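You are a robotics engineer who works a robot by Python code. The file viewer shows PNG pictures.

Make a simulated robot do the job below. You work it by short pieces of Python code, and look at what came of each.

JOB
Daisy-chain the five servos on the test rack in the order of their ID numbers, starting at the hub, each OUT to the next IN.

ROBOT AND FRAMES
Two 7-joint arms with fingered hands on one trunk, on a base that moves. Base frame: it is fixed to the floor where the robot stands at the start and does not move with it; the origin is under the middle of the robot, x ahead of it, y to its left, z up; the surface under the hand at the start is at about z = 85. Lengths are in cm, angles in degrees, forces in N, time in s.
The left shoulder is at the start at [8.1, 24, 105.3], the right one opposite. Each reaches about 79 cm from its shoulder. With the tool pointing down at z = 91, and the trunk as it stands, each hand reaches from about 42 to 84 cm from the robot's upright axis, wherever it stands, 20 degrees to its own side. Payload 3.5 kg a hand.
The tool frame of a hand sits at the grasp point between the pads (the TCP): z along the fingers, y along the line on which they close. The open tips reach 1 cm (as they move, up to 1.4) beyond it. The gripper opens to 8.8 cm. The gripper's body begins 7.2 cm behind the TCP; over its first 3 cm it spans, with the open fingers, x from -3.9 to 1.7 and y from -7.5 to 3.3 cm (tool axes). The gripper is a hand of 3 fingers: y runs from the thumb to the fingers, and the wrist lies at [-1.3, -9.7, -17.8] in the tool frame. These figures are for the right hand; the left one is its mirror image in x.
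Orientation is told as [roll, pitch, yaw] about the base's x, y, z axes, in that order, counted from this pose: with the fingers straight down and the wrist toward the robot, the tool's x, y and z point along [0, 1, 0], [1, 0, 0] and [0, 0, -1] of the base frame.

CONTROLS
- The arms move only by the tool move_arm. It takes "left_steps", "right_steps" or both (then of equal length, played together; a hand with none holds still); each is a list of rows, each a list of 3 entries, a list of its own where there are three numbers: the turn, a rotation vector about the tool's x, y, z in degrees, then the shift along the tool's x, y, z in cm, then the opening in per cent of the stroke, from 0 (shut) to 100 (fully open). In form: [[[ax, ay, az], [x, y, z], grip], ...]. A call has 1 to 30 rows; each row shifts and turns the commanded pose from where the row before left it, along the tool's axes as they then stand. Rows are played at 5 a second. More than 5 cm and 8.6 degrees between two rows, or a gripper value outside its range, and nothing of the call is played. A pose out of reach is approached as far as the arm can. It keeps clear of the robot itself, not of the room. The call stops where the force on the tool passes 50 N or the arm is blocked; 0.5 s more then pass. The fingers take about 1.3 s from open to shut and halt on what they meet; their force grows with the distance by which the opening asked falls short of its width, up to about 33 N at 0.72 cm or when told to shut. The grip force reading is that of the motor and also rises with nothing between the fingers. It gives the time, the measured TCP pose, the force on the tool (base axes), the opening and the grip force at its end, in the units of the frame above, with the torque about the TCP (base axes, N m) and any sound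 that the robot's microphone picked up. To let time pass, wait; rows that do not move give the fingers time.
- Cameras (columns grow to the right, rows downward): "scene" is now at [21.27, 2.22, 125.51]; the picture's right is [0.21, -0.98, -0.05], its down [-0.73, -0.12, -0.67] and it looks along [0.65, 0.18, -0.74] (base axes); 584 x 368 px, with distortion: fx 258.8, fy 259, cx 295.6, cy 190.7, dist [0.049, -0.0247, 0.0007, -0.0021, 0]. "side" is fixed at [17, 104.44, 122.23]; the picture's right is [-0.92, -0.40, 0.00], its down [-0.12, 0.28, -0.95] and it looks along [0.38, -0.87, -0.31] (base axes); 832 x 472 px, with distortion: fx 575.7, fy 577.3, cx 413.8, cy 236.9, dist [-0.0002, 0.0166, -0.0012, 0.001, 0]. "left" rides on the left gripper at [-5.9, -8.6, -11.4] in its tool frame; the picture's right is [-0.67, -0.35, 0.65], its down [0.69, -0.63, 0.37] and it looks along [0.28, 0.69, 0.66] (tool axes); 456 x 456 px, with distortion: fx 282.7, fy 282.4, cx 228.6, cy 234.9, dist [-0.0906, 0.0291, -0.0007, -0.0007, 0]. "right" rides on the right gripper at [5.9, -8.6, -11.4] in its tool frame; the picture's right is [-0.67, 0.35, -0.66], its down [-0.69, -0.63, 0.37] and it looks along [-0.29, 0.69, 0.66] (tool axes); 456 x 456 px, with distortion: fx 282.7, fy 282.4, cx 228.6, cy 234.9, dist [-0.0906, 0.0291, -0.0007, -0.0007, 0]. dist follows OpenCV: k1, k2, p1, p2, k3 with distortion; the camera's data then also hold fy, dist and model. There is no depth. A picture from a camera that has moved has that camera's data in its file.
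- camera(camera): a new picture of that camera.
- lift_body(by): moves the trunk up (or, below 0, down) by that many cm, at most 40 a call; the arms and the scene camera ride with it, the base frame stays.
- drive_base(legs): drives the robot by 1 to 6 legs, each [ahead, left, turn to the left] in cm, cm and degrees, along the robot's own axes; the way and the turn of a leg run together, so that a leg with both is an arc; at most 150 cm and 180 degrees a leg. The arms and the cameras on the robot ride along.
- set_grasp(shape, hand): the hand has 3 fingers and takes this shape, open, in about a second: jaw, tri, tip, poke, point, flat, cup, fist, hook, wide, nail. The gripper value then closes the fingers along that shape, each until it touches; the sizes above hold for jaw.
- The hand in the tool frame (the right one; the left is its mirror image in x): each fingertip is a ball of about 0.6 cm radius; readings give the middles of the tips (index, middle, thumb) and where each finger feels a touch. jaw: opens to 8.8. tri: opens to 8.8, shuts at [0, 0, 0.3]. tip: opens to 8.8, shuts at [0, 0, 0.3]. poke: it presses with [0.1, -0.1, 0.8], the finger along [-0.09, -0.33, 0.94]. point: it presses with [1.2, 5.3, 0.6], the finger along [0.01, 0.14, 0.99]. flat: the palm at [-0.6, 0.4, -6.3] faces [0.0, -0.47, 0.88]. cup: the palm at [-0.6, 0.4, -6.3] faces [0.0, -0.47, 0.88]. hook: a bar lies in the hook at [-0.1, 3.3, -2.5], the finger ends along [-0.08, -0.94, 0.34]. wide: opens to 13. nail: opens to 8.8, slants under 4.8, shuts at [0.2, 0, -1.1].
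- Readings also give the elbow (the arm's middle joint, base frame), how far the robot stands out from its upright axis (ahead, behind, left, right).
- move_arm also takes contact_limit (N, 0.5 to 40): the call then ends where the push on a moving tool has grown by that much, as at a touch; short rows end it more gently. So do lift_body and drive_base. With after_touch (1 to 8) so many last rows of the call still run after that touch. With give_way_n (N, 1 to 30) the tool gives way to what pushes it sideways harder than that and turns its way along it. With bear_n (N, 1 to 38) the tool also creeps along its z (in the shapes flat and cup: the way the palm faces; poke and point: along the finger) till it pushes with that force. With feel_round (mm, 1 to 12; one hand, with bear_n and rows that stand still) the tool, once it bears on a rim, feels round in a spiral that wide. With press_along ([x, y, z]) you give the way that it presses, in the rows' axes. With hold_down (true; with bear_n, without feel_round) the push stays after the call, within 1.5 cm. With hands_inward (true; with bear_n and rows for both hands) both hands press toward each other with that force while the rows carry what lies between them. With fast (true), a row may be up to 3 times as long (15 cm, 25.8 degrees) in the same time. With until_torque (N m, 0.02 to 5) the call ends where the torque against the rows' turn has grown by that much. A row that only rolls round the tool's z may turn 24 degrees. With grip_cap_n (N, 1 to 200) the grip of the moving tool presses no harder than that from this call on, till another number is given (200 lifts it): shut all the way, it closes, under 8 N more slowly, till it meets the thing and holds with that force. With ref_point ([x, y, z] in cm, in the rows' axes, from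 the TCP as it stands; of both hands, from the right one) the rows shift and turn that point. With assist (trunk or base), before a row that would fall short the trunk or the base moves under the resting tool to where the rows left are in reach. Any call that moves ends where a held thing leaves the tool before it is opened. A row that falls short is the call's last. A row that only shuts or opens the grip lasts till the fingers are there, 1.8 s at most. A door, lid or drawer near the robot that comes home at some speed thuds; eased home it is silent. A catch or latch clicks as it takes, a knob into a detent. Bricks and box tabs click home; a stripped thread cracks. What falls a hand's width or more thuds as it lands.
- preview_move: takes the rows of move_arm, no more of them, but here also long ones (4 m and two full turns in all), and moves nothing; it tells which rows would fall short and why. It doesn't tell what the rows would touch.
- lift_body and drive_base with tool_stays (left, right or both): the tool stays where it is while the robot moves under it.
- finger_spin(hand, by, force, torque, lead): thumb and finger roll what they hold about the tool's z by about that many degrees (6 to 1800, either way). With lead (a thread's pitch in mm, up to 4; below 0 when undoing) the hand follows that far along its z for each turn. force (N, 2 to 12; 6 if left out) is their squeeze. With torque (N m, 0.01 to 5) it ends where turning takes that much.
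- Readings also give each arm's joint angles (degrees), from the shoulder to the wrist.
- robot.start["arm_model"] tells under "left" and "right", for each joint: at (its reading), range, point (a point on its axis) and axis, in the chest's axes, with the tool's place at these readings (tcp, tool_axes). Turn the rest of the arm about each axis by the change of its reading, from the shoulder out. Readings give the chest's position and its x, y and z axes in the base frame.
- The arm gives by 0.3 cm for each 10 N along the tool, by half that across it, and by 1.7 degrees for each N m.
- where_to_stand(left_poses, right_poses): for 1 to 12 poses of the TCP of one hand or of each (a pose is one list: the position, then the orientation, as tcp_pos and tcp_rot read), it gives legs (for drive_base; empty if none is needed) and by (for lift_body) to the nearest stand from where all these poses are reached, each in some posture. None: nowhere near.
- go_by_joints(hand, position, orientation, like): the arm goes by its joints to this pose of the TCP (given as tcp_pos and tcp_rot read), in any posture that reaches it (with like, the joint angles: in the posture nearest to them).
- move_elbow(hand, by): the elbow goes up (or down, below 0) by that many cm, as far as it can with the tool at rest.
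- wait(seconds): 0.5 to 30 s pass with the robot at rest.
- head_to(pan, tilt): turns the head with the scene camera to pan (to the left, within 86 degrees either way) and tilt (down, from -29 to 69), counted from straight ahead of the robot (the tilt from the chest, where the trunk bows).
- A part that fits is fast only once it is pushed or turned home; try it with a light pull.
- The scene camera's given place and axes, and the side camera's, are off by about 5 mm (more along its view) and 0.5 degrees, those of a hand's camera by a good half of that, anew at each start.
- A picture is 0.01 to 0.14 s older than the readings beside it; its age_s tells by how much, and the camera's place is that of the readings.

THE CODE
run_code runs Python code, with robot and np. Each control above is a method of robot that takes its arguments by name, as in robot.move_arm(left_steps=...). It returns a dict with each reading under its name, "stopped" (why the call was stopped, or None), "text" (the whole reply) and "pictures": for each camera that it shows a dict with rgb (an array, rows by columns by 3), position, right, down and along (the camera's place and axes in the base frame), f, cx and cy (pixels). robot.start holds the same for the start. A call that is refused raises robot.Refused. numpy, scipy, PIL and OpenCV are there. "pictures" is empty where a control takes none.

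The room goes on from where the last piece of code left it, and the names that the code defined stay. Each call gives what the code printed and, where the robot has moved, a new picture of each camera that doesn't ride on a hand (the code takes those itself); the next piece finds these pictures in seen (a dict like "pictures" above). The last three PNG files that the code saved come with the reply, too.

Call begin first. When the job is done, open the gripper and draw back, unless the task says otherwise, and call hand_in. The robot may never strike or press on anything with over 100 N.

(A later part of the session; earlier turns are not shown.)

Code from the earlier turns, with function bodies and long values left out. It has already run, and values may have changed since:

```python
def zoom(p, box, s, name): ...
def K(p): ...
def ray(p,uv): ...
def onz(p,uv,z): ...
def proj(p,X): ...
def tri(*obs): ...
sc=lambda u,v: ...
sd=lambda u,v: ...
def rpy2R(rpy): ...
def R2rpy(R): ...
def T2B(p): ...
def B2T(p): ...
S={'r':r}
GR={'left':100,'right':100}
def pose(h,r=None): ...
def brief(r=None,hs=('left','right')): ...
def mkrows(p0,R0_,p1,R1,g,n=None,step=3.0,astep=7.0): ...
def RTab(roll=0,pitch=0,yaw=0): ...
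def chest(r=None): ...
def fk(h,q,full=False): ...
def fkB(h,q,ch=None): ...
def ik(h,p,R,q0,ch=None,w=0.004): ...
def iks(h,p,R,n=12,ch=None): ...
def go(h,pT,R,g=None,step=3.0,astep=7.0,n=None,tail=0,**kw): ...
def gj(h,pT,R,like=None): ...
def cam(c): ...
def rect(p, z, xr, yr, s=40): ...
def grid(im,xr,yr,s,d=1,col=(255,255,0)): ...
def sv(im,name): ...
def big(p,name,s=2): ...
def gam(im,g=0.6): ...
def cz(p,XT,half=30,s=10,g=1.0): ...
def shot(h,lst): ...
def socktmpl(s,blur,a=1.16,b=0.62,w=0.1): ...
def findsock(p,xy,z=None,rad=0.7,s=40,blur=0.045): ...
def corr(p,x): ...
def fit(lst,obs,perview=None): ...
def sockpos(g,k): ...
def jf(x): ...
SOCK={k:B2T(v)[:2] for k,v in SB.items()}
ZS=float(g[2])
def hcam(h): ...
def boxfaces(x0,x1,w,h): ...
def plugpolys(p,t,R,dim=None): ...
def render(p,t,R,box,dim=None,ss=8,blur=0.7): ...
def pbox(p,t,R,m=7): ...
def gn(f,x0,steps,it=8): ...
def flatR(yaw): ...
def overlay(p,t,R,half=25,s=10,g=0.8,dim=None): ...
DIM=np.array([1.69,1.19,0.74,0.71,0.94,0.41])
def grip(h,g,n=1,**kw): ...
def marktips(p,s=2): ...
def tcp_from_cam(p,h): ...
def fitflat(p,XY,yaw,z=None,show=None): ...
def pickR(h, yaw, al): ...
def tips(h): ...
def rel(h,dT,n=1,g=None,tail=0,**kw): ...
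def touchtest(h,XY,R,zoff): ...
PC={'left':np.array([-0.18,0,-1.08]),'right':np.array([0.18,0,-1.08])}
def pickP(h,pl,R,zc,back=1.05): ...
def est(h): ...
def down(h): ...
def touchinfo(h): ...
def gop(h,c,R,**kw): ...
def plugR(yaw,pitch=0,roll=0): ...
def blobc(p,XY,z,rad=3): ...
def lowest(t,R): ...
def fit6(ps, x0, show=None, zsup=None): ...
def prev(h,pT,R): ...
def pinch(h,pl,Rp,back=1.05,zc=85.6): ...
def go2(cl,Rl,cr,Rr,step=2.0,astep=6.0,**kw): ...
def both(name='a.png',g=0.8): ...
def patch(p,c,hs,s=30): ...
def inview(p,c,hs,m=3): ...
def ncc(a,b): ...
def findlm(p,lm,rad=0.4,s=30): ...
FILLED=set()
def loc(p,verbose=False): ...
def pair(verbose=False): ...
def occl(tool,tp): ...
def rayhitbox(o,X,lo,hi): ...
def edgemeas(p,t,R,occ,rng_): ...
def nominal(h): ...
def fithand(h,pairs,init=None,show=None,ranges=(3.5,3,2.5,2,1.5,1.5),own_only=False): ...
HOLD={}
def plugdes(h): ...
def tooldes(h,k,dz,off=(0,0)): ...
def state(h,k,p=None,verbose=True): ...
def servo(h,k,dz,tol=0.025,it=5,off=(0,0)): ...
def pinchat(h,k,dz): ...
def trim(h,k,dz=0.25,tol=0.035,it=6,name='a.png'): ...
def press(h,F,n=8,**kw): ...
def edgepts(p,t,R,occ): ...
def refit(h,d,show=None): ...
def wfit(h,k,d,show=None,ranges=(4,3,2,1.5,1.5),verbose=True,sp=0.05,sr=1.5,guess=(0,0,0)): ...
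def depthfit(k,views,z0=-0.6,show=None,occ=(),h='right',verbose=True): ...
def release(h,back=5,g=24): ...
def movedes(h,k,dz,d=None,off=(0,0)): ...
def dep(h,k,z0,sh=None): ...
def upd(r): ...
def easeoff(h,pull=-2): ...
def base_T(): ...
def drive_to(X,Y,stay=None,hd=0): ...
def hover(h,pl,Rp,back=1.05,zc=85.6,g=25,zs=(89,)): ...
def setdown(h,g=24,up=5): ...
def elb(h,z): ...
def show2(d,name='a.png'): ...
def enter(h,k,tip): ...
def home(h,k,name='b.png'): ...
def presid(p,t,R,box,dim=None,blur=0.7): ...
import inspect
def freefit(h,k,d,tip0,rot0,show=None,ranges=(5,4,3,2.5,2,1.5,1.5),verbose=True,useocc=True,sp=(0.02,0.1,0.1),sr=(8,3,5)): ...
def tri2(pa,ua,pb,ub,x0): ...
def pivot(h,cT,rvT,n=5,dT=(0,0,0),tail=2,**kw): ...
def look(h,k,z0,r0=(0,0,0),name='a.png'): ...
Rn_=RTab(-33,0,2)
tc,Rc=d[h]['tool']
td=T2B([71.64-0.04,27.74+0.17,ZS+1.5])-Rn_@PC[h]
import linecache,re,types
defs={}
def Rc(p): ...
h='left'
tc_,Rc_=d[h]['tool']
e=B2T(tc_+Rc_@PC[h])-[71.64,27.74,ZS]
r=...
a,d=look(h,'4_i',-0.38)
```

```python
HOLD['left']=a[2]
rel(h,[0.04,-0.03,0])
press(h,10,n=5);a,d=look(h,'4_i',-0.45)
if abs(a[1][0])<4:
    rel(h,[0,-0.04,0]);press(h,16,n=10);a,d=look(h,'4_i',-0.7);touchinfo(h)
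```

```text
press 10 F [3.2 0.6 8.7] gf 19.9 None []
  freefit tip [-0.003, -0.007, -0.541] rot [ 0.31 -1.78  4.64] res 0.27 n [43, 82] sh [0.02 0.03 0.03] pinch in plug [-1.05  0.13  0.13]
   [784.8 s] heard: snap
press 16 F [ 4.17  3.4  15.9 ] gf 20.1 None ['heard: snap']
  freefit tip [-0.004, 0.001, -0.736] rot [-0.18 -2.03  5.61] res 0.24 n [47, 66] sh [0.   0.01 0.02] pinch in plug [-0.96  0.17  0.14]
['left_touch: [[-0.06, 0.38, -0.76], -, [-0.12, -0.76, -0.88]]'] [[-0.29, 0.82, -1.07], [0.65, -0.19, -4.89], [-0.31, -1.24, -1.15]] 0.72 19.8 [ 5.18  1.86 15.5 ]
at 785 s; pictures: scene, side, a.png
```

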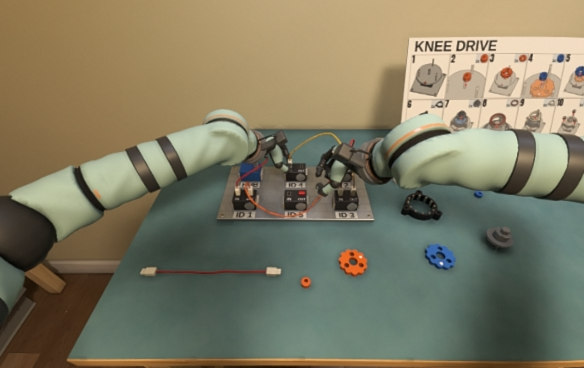

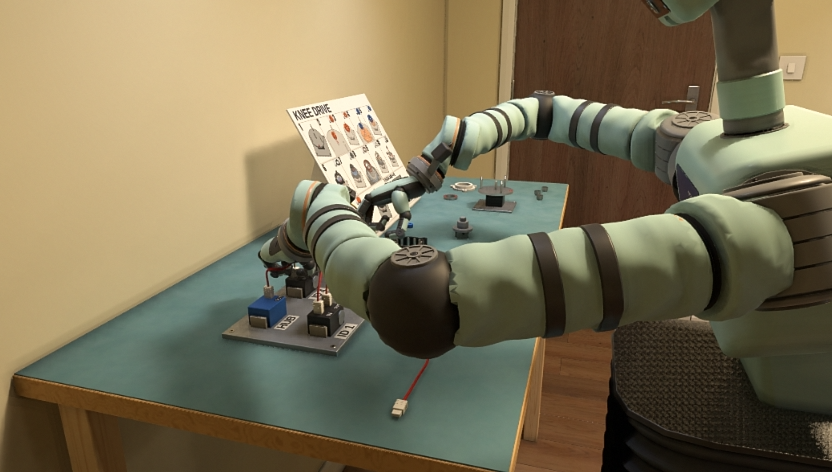

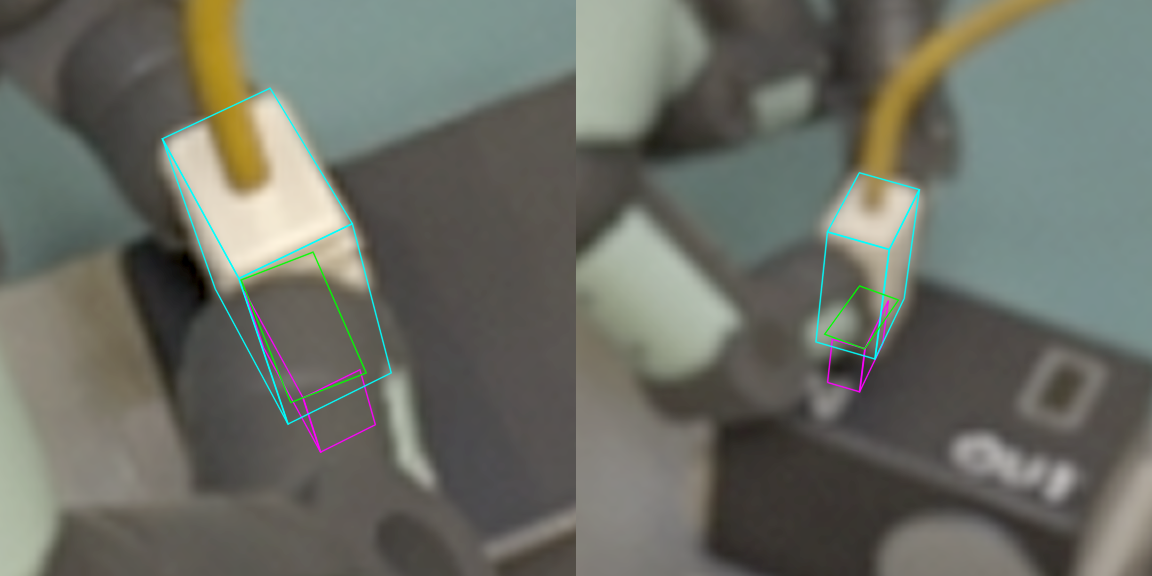

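```python
rel(h,[0.08,0.02,0]);press(h,17,n=4);a,d=look(h,'4_i',-0.75)
easeoff('left');release('left',back=4);FILLED.add('4_i')
d=pair(True);sh=[];depthfit('4_i',[d['left'],d['right']],-0.75,sh,h='left');sv(np.hstack(sh),'b.png');show2(d);brief()
```

```text
press 17 F [ 1.39  2.95 17.6 ] gf 19.3 None []
  freefit tip [-0.004, 0.002, -0.763] rot [-0.38 -1.36  5.67] res 0.23 n [44, 63] sh [0.01 0.   0.02] pinch in plug [-0.95  0.23  0.15]
   ease [0.51 1.43 8.83]
   ease [-1.04  0.98  2.23]
   ease [-1.03  0.4  -0.18]
   ease [ 0.62 -0.01 -0.23]
   ease [-1.1   0.14  0.01]
   ease [-2.91 -0.07 -0.04]
   ease [-0.31  0.68 -0.48]
   ease [ 0.59 -0.42 -0.97]
   ease [ 1.49 -1.02 -0.32]
[] [[-0.22, 1.67, -1.04], [0.67, -0.29, -4.04], [-0.18, -1.66, -1.11]] 2.25 0.1 [-0.34 -0.26  0.4 ]
loc 8 [ 0.01 -0.11  0.01  0.02 -0.01 -0.02] rms px 0.05
loc 12 [ 0.08  0.02  0.03 -0.04  0.05  0.05] rms px 0.05
  depth 4_i -0.566 [-0.    0.   -0.57  1.37 -2.2  -1.25] [8, 12]
left T [71.51 29.73 92.36] rpyT [-33.1  -0.2   2.1] F [-1.2   0.05 -0.7 ] op 2.25 gf 0.1 q [ 88  47 -61  82  81 -59  87] elb [ 41.44  61.09 104.17]
right T [59.87 22.45 94.03] rpyT [34.7  0.2  0. ] F [ 0.43  0.25 -0.5 ] op 2.15 gf 0.1 q [ 96  62 -75 114  73 -57 116] elb [ 38.51 -15.22 110.21]
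at 801 s; pictures: scene, side, b.png, a.png
```

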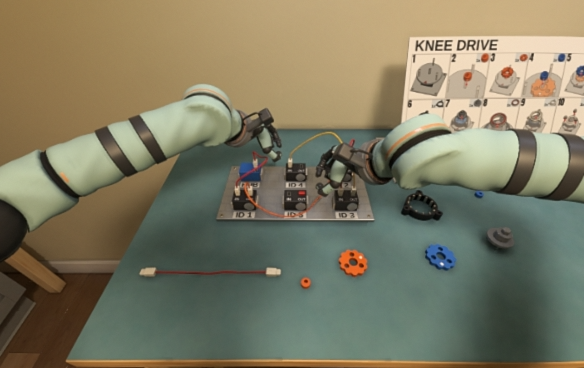

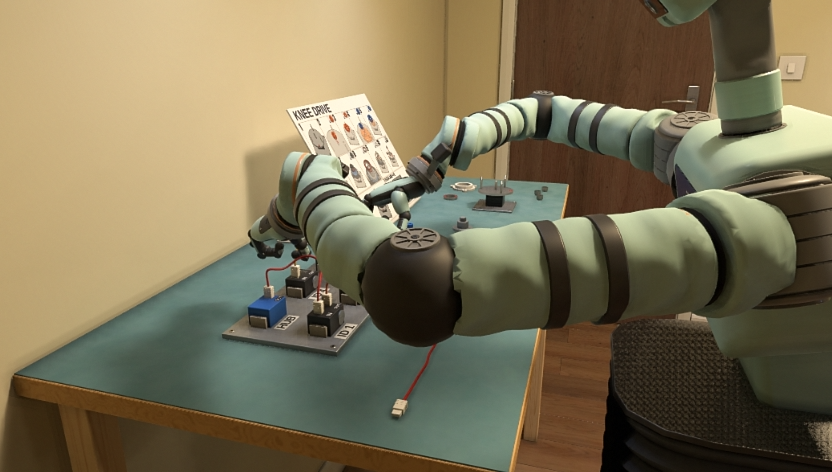

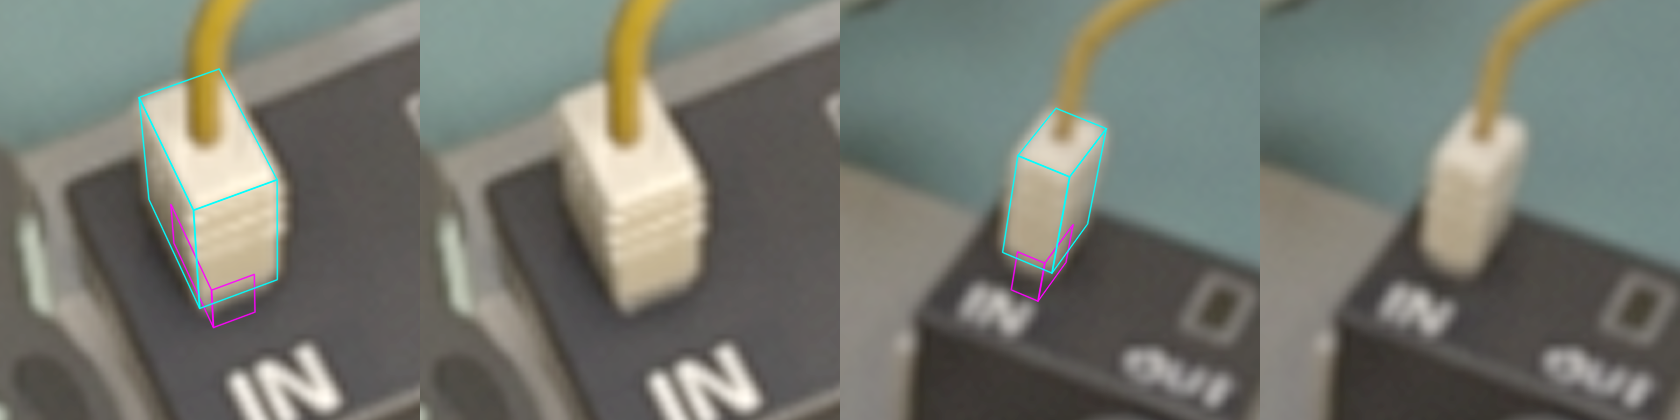

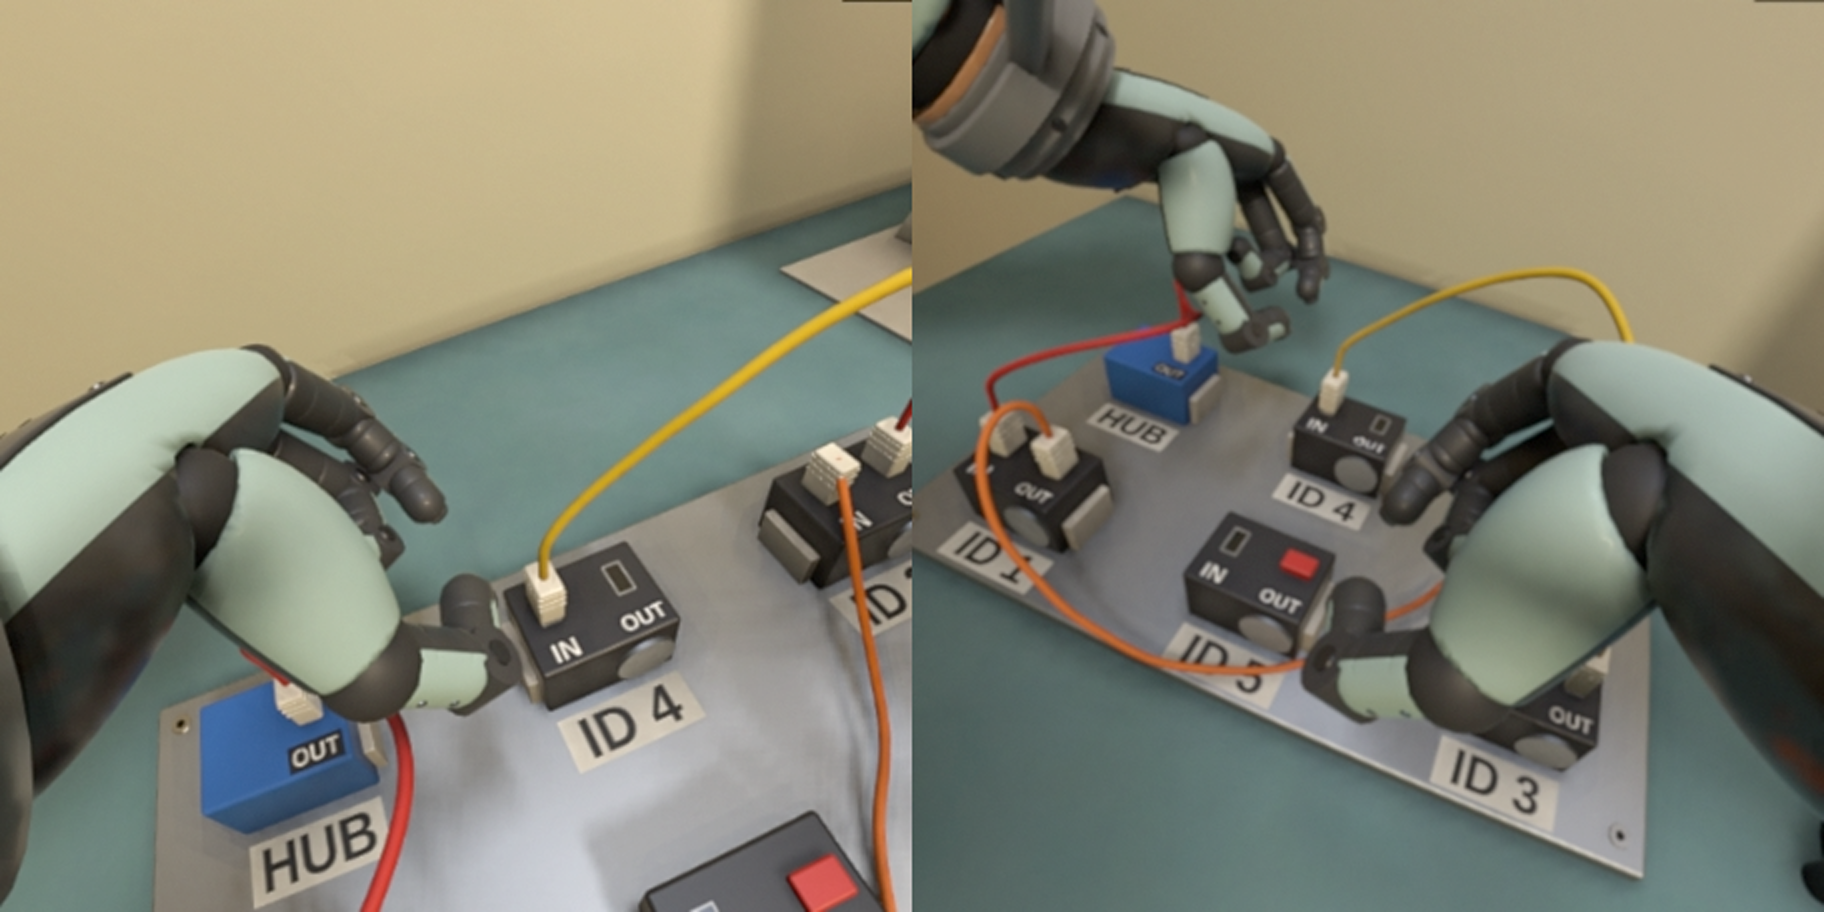

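```python
sh=[]
for z0 in (-0.55,-0.75):
    a=freefit('left','4_i',d,[0,0,z0],[0,0,0],sh,ranges=(2.5,2,1.5,1.5),useocc=False,sp=(0.01,0.01,0.2),sr=(2,2,4))
sv(np.hstack(sh[:2]),'a.png')
sh=[]
for k in ('2_i','2_o','4_i'):
    depthfit(k,[d['left']],-0.75,sh,h='left')
sv(np.hstack(sh[::2]),'b.png')
for k in ('1_o','1_i','H_o','4_i'):
    depthfit(k,[d['right']],-0.75,None,h='left')
sv(np.hstack([cz(d['left'],[SOCK[k][0],SOCK[k][1],ZS+.7],26,14,0.7) for k in ('4_i','2_i')]),'c.png')
```

```text
freefit tip [-0.002, 0.003, -0.56] rot [ 2.34 -1.5  -1.75] res 0.28 n [120, 125] sh [-0.    0.01  0.01] pinch in plug [-4.45  0.02  2.53]
  freefit tip [-0.002, 0.003, -0.564] rot [ 2.33 -1.44 -1.75] res 0.29 n [120, 125] sh [-0.    0.    0.01] pinch in plug [-4.45  0.02  2.53]
  depth 2_i -0.716 [-0.   -0.   -0.72 -0.05 -0.02 -1.83] [8]
  depth 2_o -0.774 [-0.   -0.   -0.77  2.44  0.16 -0.24] [8]
  depth 4_i -0.587 [-0.    0.   -0.59  2.02 -2.35 -0.87] [8]
  depth 1_o -0.709 [-0.    0.   -0.71  0.32 -0.46 -1.91] [12]
  depth 1_i -0.707 [ 0.   -0.   -0.71 -5.95 -0.38  0.51] [12]
  depth H_o -0.856 [-0.   -0.   -0.86 -0.64 -0.01 -0.4 ] [12]
  depth 4_i -0.603 [-0.   -0.   -0.6  -0.11 -1.63 -0.45] [12]
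at 801 s; pictures: a.png, b.png, c.png
```

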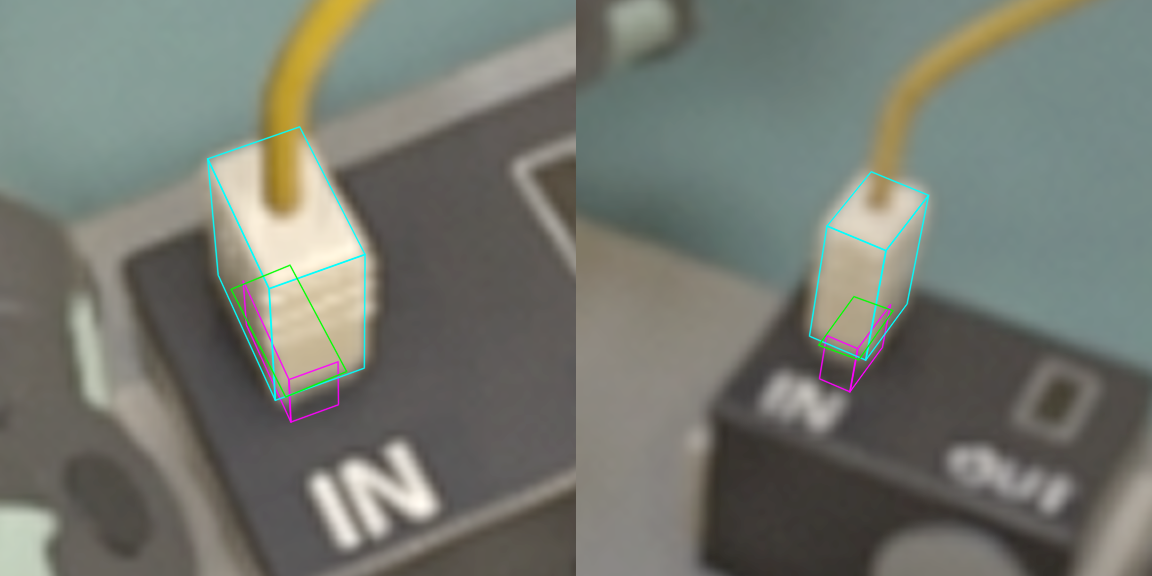

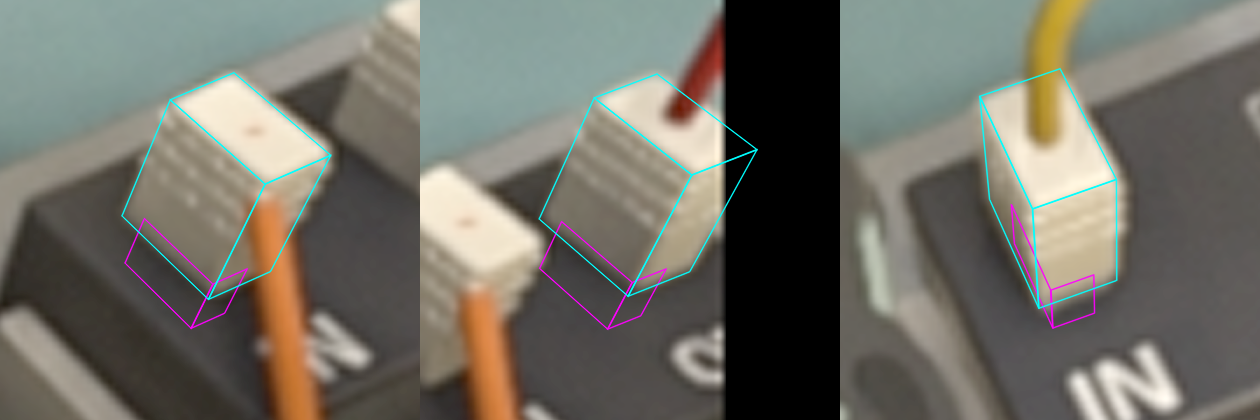

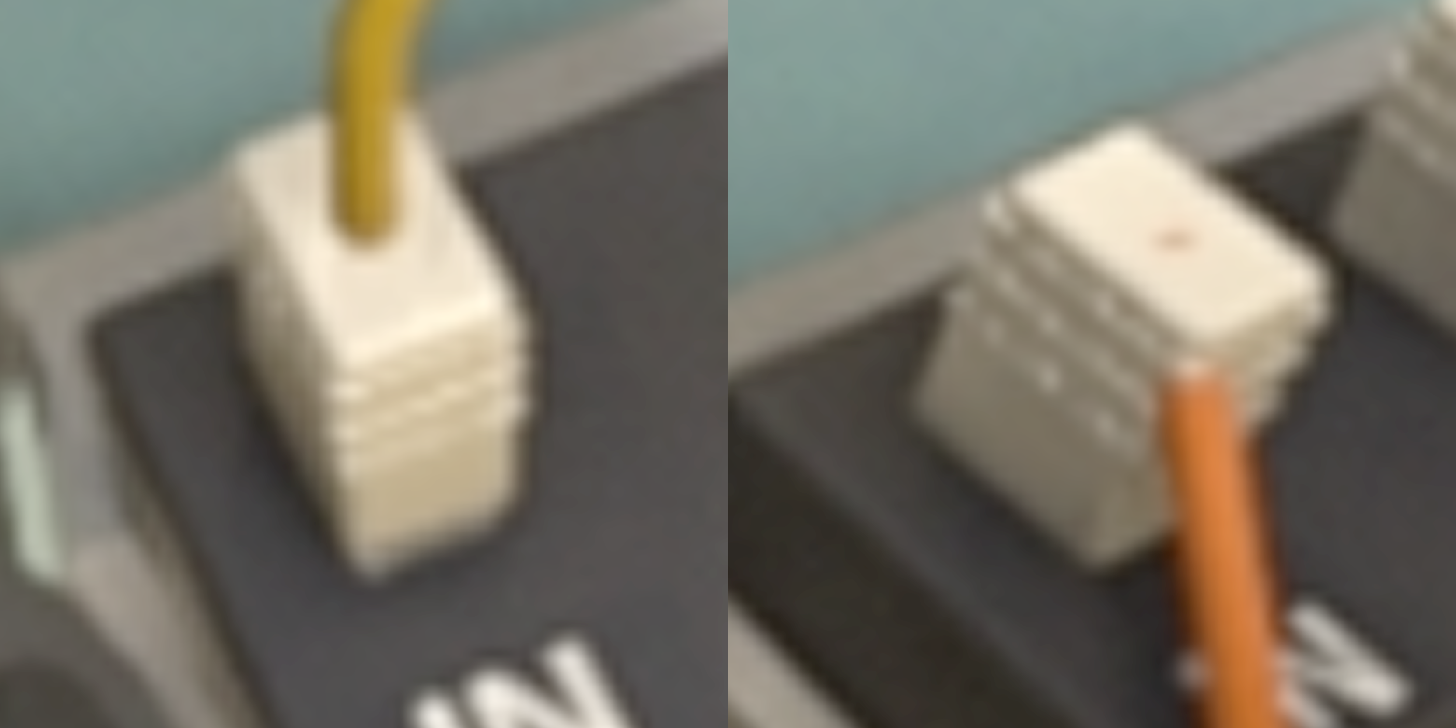

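```python
def repinch(h,k,Rn,z0,back=1.15,uo=0.17):
    sg=1 if h=='left' else -1;want=np.array([-0.02,sg*uo,z0+DIM[3]+back]);S0=np.array([SOCK[k][0],SOCK[k][1],ZS])
    for it in range(3):
        d=pair();tc,R=d[h]['tool'];e=B2T(tc+R@PC[h])-S0;print('  pinch at',e)
        if it==0: upd(robot.move_arm(**{h+'_steps':mkrows(tc,R,T2B(S0+want)-Rn@PC[h],Rn,GR[h],step=0.7,astep=3)},contact_limit=5))
        elif np.abs(e-want).max()>0.05: rel(h,(want-e)*0.7)
        else: break
    grip(h,0,6,grip_cap_n=6)
    for cap in (12,20): r=grip(h,0,4,grip_cap_n=cap)
    touchinfo(h);print(B2T(r[h+'_mean force']))
    return look(h,k,z0)
a,d=repinch('left','4_i',RTab(-35,0,6),-0.57)
```

```text
pinch at [-0.09  2.34  4.69]
  pinch at [-0.12  0.23  1.33]
  pinch at [0.02 0.21 1.36]
['left_touch: [[0.02, 0.33, -0.57], -, [0.0, -0.82, -0.67]]'] [[-0.3, 0.8, -0.89], [0.72, -0.07, -4.96], [-0.24, -1.18, -1.12]] 0.59 19.9 [ 0.98 -0.23  1.4 ]
[ 1.46 -0.55  1.27]
  freefit tip [0.003, -0.014, -0.506] rot [ 1.39 -0.12  6.9 ] res 0.21 n [38, 51] sh [-0.   -0.    0.02] pinch in plug [-1.14  0.15  0.1 ]
at 810 s; pictures: scene, side, a.png
```

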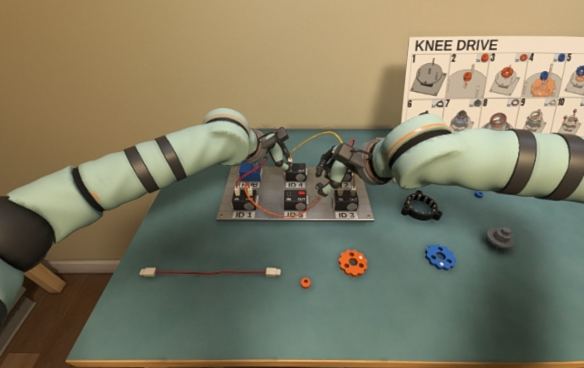

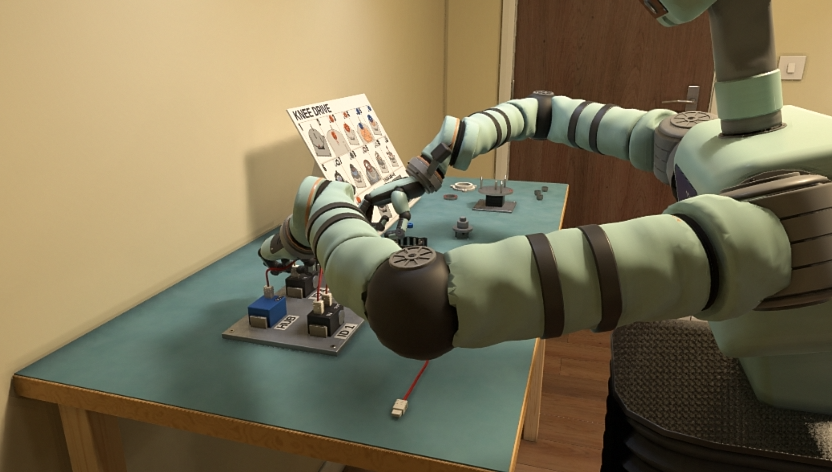

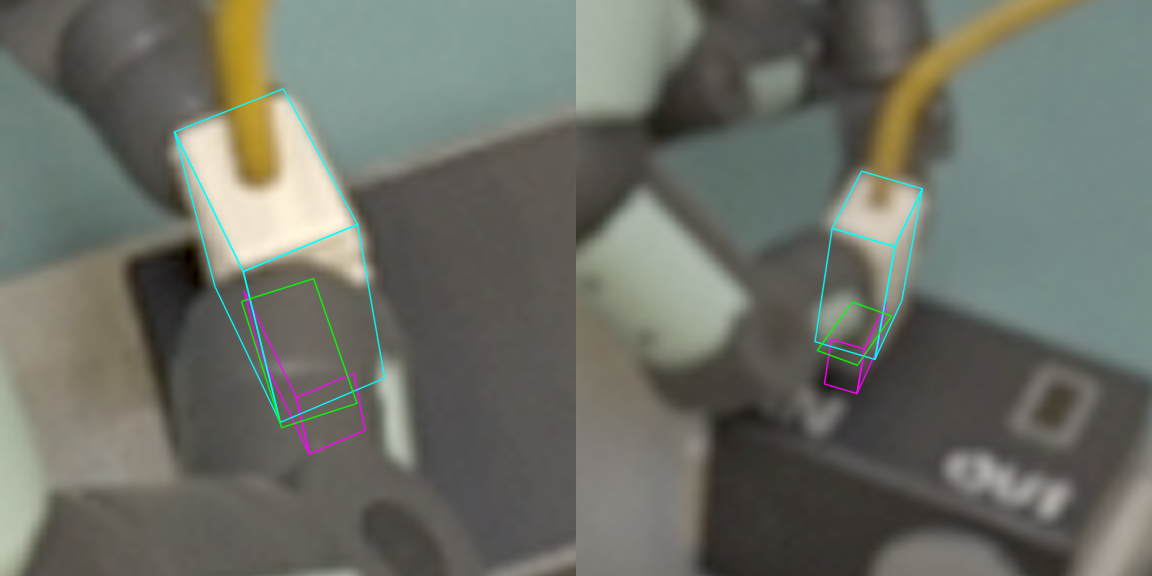

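```python
M=[71.64,27.74,ZS]
pivot(h,M,[-1,0,-7],dT=[0.03,0,0],n=5);a,d=look(h,'4_i',-0.5)
press(h,10,n=5);a,d=look(h,'4_i',-0.55)
```

```text
pivot F [0.46 0.47 2.23] None
  freefit tip [-0.003, -0.001, -0.537] rot [2.3  1.49 3.21] res 0.28 n [43, 87] sh [0.02 0.01 0.02] pinch in plug [-1.15  0.17  0.15]
press 10 F [-0.29  1.65  7.6 ] gf 19.6 None []
  freefit tip [-0.006, 0.012, -0.637] rot [1.51 0.17 3.26] res 0.22 n [39, 63] sh [-0.    0.02 -0.  ] pinch in plug [-1.11  0.11  0.14]
at 814 s; pictures: scene, side, a.png
```

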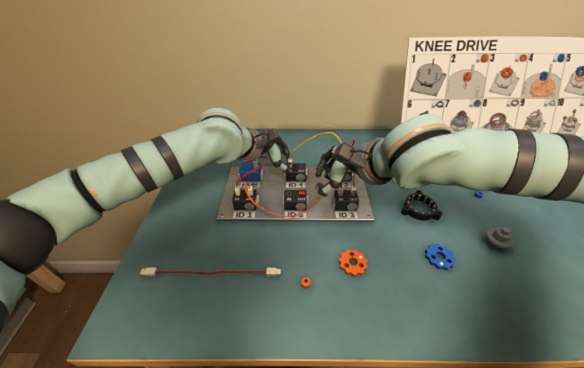

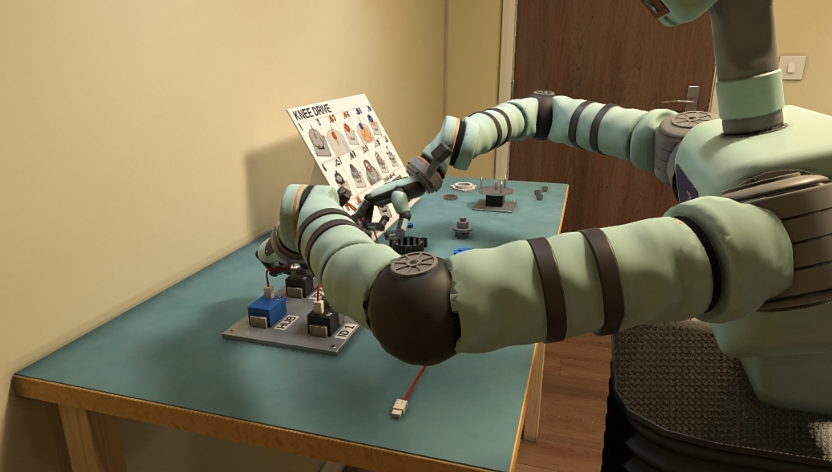

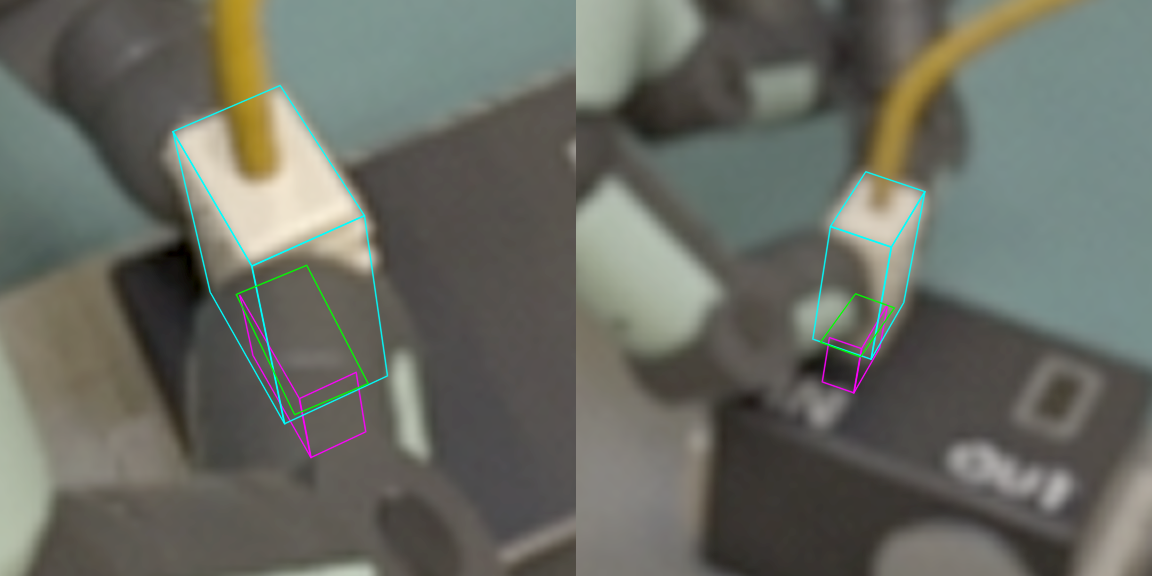

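```python
pivot(h,M,[-1,0,-3],dT=[0.0,0,0],n=3)
press(h,16,n=8);a,d=look(h,'4_i',-0.72)
press(h,19,n=6);a,d=look(h,'4_i',-0.76);touchinfo(h)
```

```text
pivot F [-0.14  0.04  6.19] None
press 16 F [ 0.24  1.08 15.  ] gf 19.5 None []
  freefit tip [-0.004, 0.009, -0.759] rot [-1.05 -0.87  1.21] res 0.28 n [48, 80] sh [0.   0.01 0.  ] pinch in plug [-0.99  0.17  0.14]
press 19 F [ 1.51  0.01 17.4 ] gf 20.0 None []
  freefit tip [0.007, -0.017, -0.763] rot [-1.42 -1.04  1.47] res 0.22 n [56, 77] sh [-0.    0.02 -0.  ] pinch in plug [-0.84  0.16  0.25]
['left_touch: [[-0.01, 0.33, -0.72], -, [-0.04, -0.94, -0.85]]'] [[-0.34, 0.77, -1.09], [0.72, -0.07, -4.96], [-0.23, -1.3, -1.27]] 0.78 19.9 [ 1.57 -1.11 17.2 ]
at 819 s; pictures: scene, side, a.png
```

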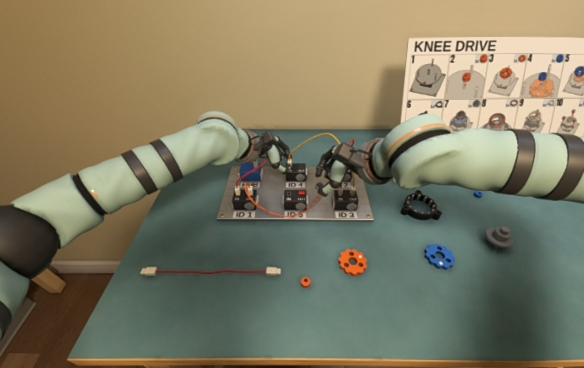

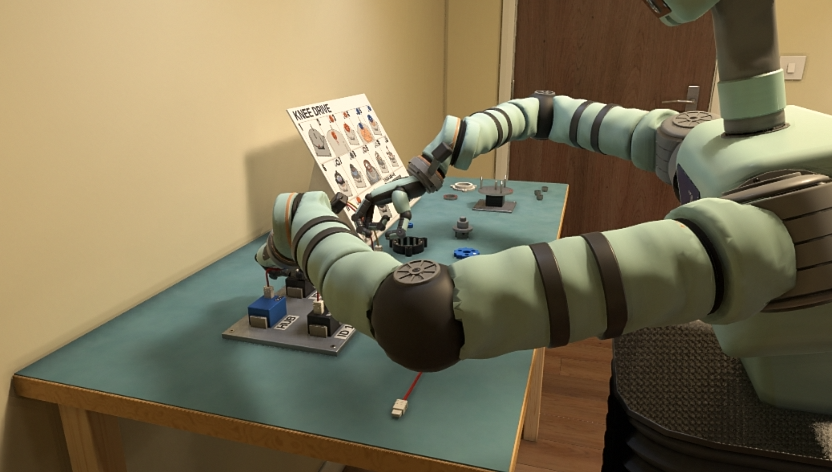

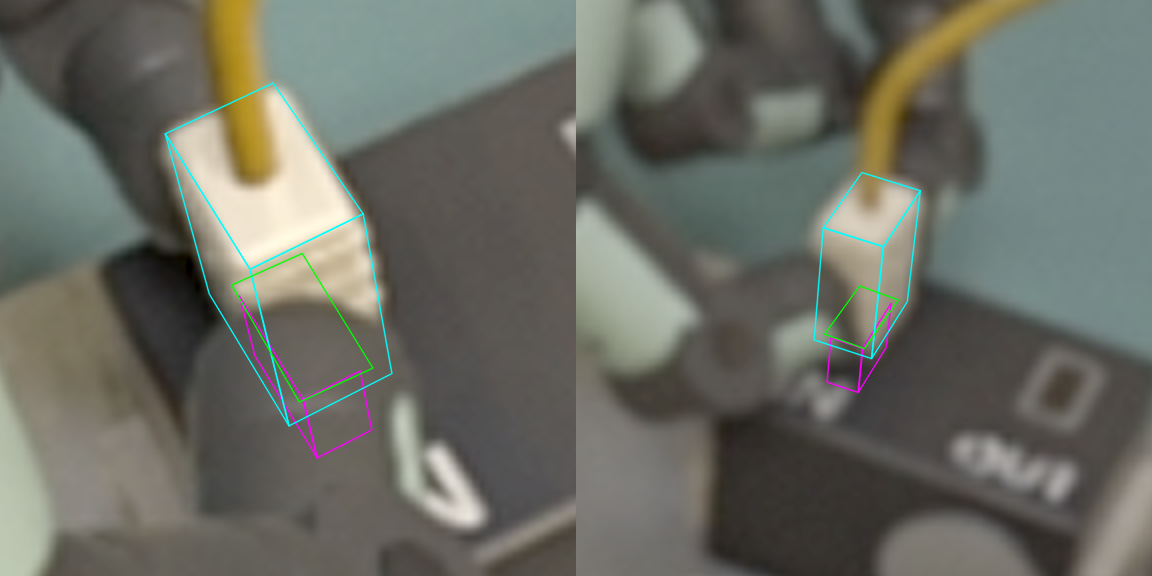

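```python
F=B2T(S['r'].get('left_mean force',S['r']['left_force']))
for i in range(8):
    dz=np.clip((F[2]+2.7)*0.035,0.08,0.4);dxy=np.clip(F[:2]*0.012,-.05,.05)
    r=rel(h,[dxy[0],dxy[1],dz],n=1,tail=2);a,d=look(h,'4_i',-0.75);F=B2T(S['r']['left_mean force']) if 'left_mean force' in S['r'] else B2T(S['r']['left_force']);print('dz %.2f'%dz,'F',F)
    if F[2]<-2 or a[0][2]>-0.68: break
```

```text
freefit tip [-0.004, -0.003, -0.767] rot [-1.   -0.69 -3.42] res 0.24 n [50, 86] sh [ 0.   -0.01  0.  ] pinch in plug [-0.88  0.2   0.27]
dz 0.40 F [-0.31 -0.02  9.91]
  freefit tip [0.004, 0.001, -0.738] rot [ 0.52 -1.61 -3.22] res 0.24 n [46, 79] sh [0.   0.03 0.01] pinch in plug [-0.82  0.2   0.17]
dz 0.40 F [-0.8  -0.29  4.33]
  freefit tip [0.008, -0.008, -0.74] rot [ 0.9  -1.21 -4.05] res 0.24 n [49, 80] sh [0.   0.04 0.  ] pinch in plug [-0.82  0.23  0.2 ]
dz 0.25 F [-2.19 -0.42  0.29]
  freefit tip [0.005, -0.006, -0.743] rot [ 1.29 -0.83 -5.36] res 0.24 n [49, 84] sh [0.   0.03 0.  ] pinch in plug [-0.83  0.2   0.24]
dz 0.10 F [-2.41 -0.21 -0.24]
  freefit tip [0.007, -0.01, -0.747] rot [ 1.74 -0.84 -4.66] res 0.25 n [52, 82] sh [0.01 0.02 0.01] pinch in plug [-0.88  0.22  0.23]
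dz 0.09 F [-0.36  1.28 -0.3 ]
  freefit tip [0.004, -0.006, -0.736] rot [ 1.95 -0.71 -4.91] res 0.25 n [52, 83] sh [0.   0.02 0.  ] pinch in plug [-0.88  0.22  0.23]
dz 0.08 F [-0.06  1.3   0.07]
  freefit tip [0.005, -0.004, -0.637] rot [ 3.43  1.2  -1.48] res 0.25 n [59, 82] sh [0.01 0.02 0.01] pinch in plug [-1.1   0.18  0.26]
dz 0.10 F [ 0.22  0.6  -0.21]
at 829 s; pictures: scene, side, a.png
```

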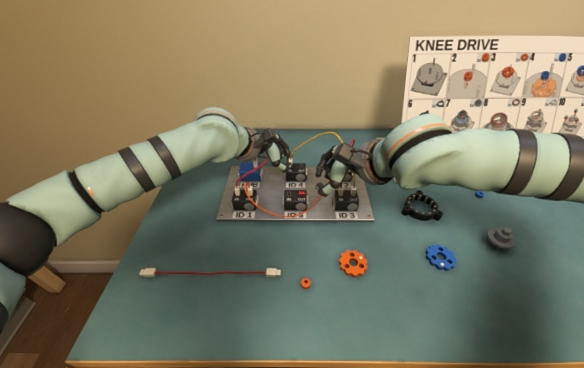

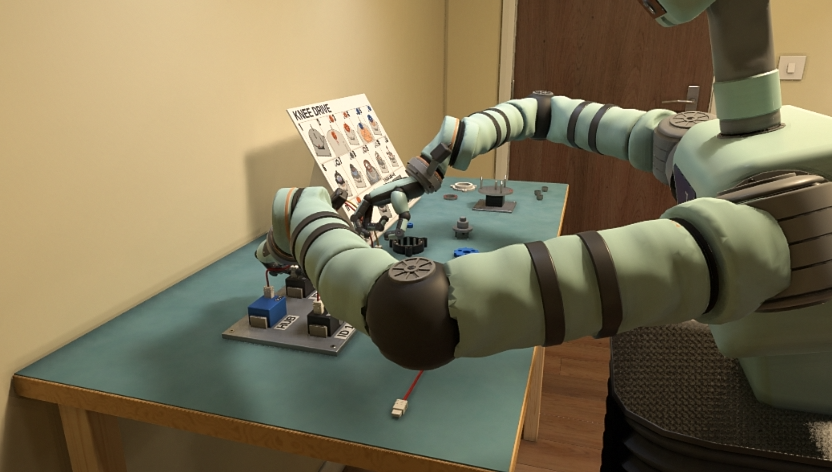

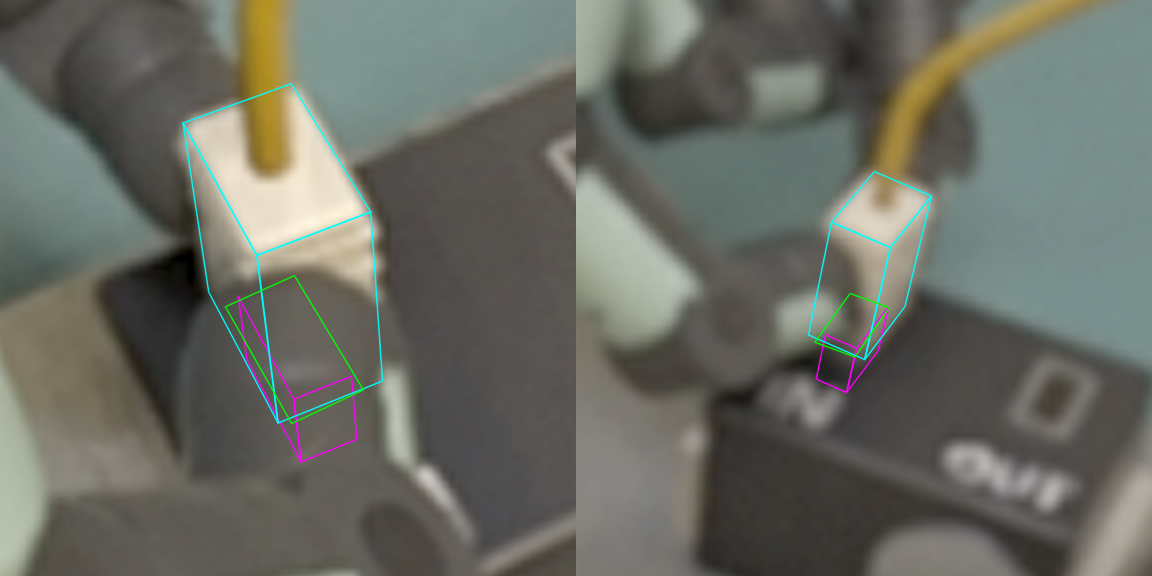

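```python
def letgo(h,k,Fend=4,g=24,back=4):
    for i in range(4):
        F=B2T(S['r'].get(h+'_mean force',S['r'][h+'_force']))
        if F[2]<Fend+1.5: break
        r=rel(h,[np.clip(F[0]*.012,-.05,.05),np.clip(F[1]*.012,-.05,.05),min(0.35,(F[2]-Fend)*0.035)],tail=2);print('   unload',B2T(r[h+'_mean force']))
    release(h,back=back,g=g)
pivot(h,M,[-1.5,0,2],n=2)
press(h,10,n=5);press(h,17,n=8);a,d=look(h,'4_i',-0.76)
letgo(h,'4_i')
d=pair(True);sh=[];a=freefit('left','4_i',d,[0,0,-0.7],[0,0,0],sh,ranges=(3,2.5,2,1.5,1.5),useocc=False,sp=(0.01,0.01,0.2),sr=(2,2,4));sv(np.hstack(sh),'a.png')
sv(np.hstack([cz(d['left'],[SOCK[k][0],SOCK[k][1],ZS+.7],26,14,0.7) for k in ('4_i','2_i')]),'c.png')
```

```text
pivot F [-0.02 -0.61  0.1 ] None
press 10 F [ 0.6  -0.08  9.2 ] gf 19.8 None []
press 17 F [ 0.38 -0.96 16.1 ] gf 19.7 None []
  freefit tip [-0.001, -0.005, -0.753] rot [-2.52 -0.14  5.3 ] res 0.26 n [64, 63] sh [0.01 0.01 0.02] pinch in plug [-0.79  0.19  0.18]
   unload [-0.48  0.23  9.52]
   unload [1.32 0.4  5.93]
   unload [ 1.79 -0.08  5.21]
['left_touch: [-, -, [0.19, -1.85, -0.54]]'] [[-0.2, 1.68, -0.94], [0.73, -0.27, -3.94], [-0.16, -1.66, -1.2]] 2.14 0.1 [-0.92 -0.89  1.1 ]
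loc 7 [ 0.02  0.07  0.04 -0.02  0.   -0.  ] rms px 0.04
loc 13 [ 0.06  0.09  0.02 -0.09  0.05  0.04] rms px 0.06
  freefit tip [-0.0, -0.0, -0.756] rot [-0.56 -0.56 -0.46] res 0.29 n [102, 103] sh [0.   0.01 0.01] pinch in plug [-3.47 -0.11  2.79]
at 841 s; pictures: scene, side, a.png, c.png
```

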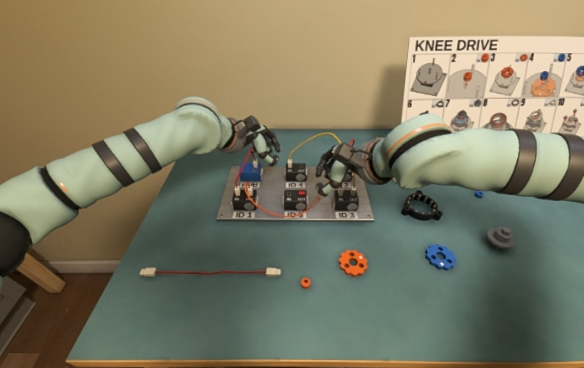

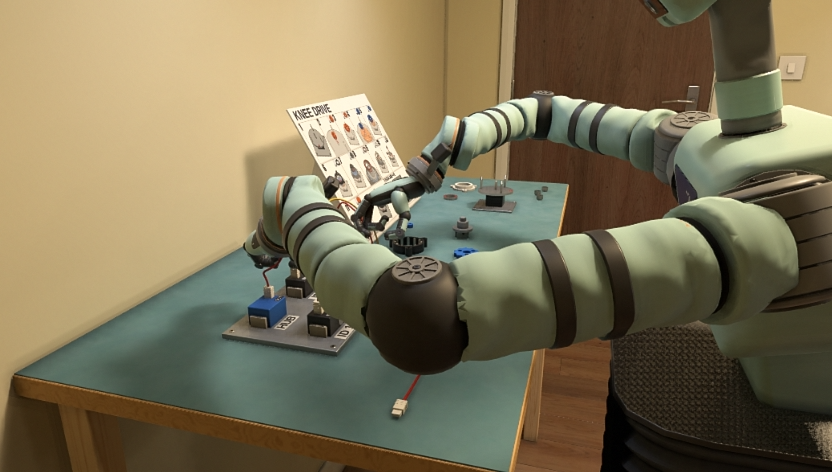

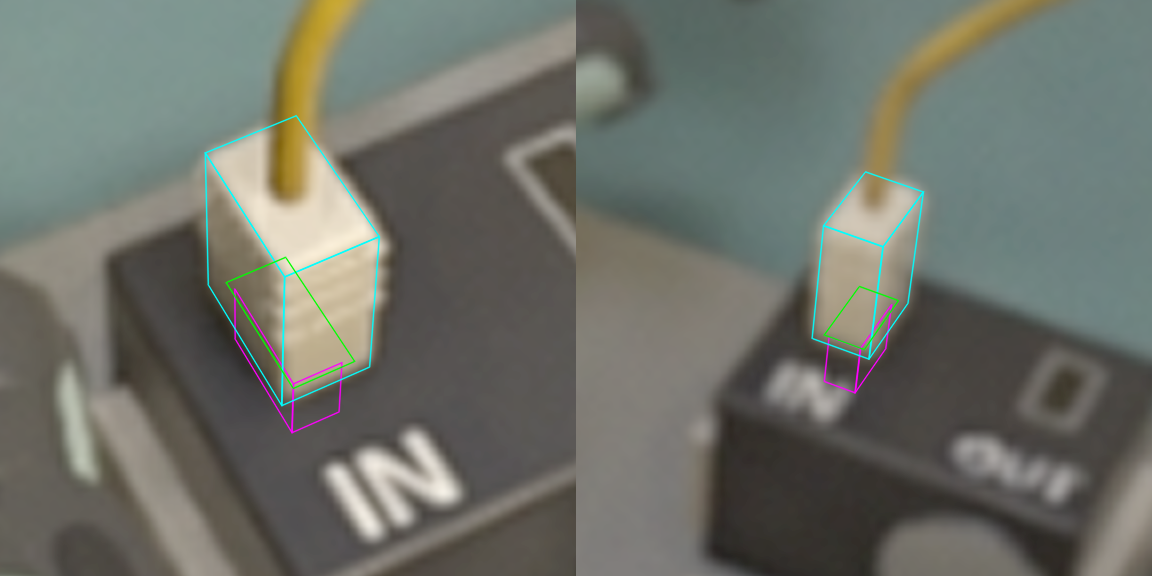

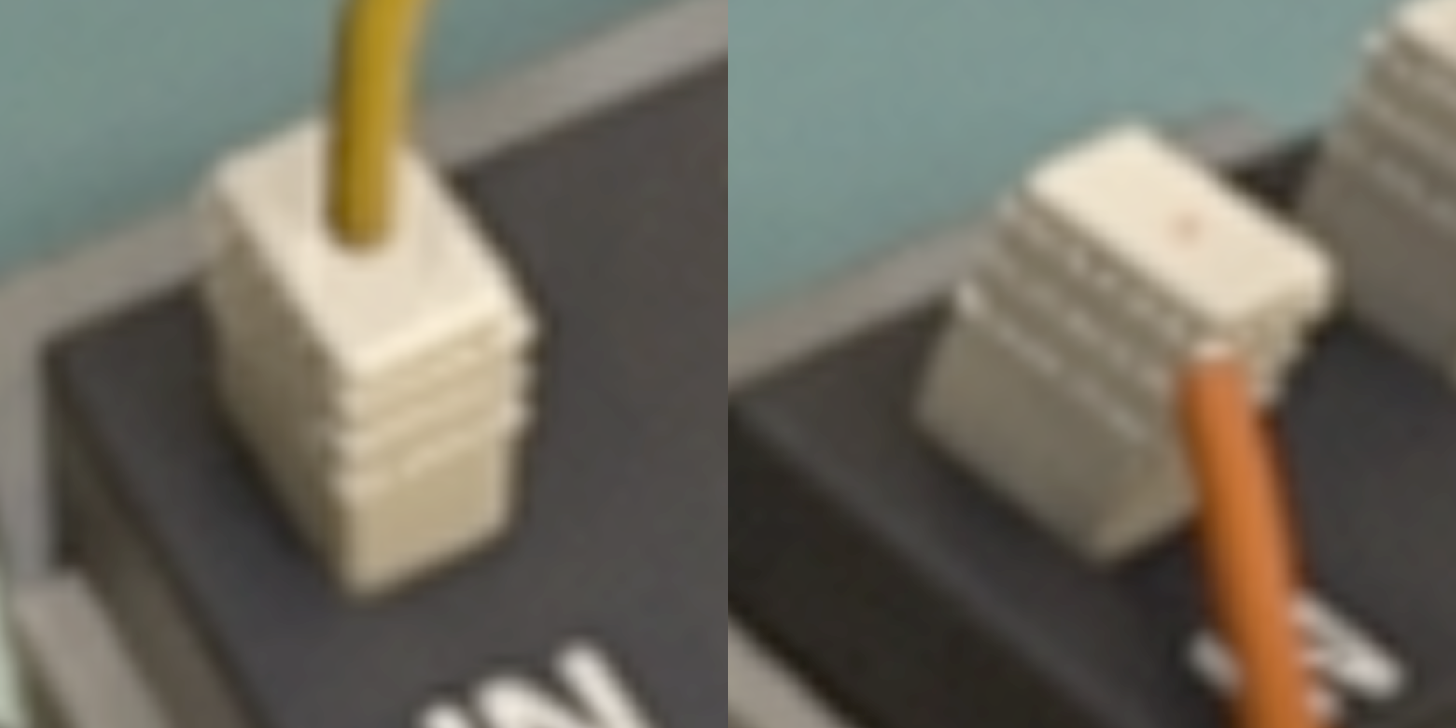

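```python
a,d=repinch('left','4_i',RTab(-38,0,-1),-0.75,back=1.15)
r=rel(h,[0,0,0.6],n=12,contact_limit=2.0);print('stopped',r['stopped'],B2T(r['left_force']))
a,d=look(h,'4_i',-0.7);print(B2T(S['r']['left_force']))
```

```text
  pinch at [0.14 2.85 3.39]
  pinch at [0.06 0.02 1.04]
  pinch at [-0.01  0.21  1.19]
['left_touch: [[-0.1, 0.35, -0.61], -, [-0.02, -0.83, -0.69]]'] [[-0.33, 0.76, -0.88], [0.71, -0.18, -4.91], [-0.28, -1.2, -1.11]] 0.39 20.3 [3.   0.62 2.6 ]
[2.37 0.21 1.11]
  freefit tip [-0.002, 0.001, -0.696] rot [1.67 0.55 3.86] res 0.31 n [58, 56] sh [-0.01  0.02  0.03] pinch in plug [-1.15  0.19  0.07]
stopped stopped in row 6 (left hand): the force on the tool changed by as much as was asked; the commanded pose now lies on the row's line, as far along as the tool got [ 1.72  0.08 -1.6 ]
  freefit tip [-0.005, 0.007, -0.671] rot [ 1.43 -0.79  2.61] res 0.25 n [63, 64] sh [0.01 0.01 0.04] pinch in plug [-1.1   0.2   0.07]
[1.67 1.2  0.1 ]
at 852 s; pictures: scene, side, a.png
```

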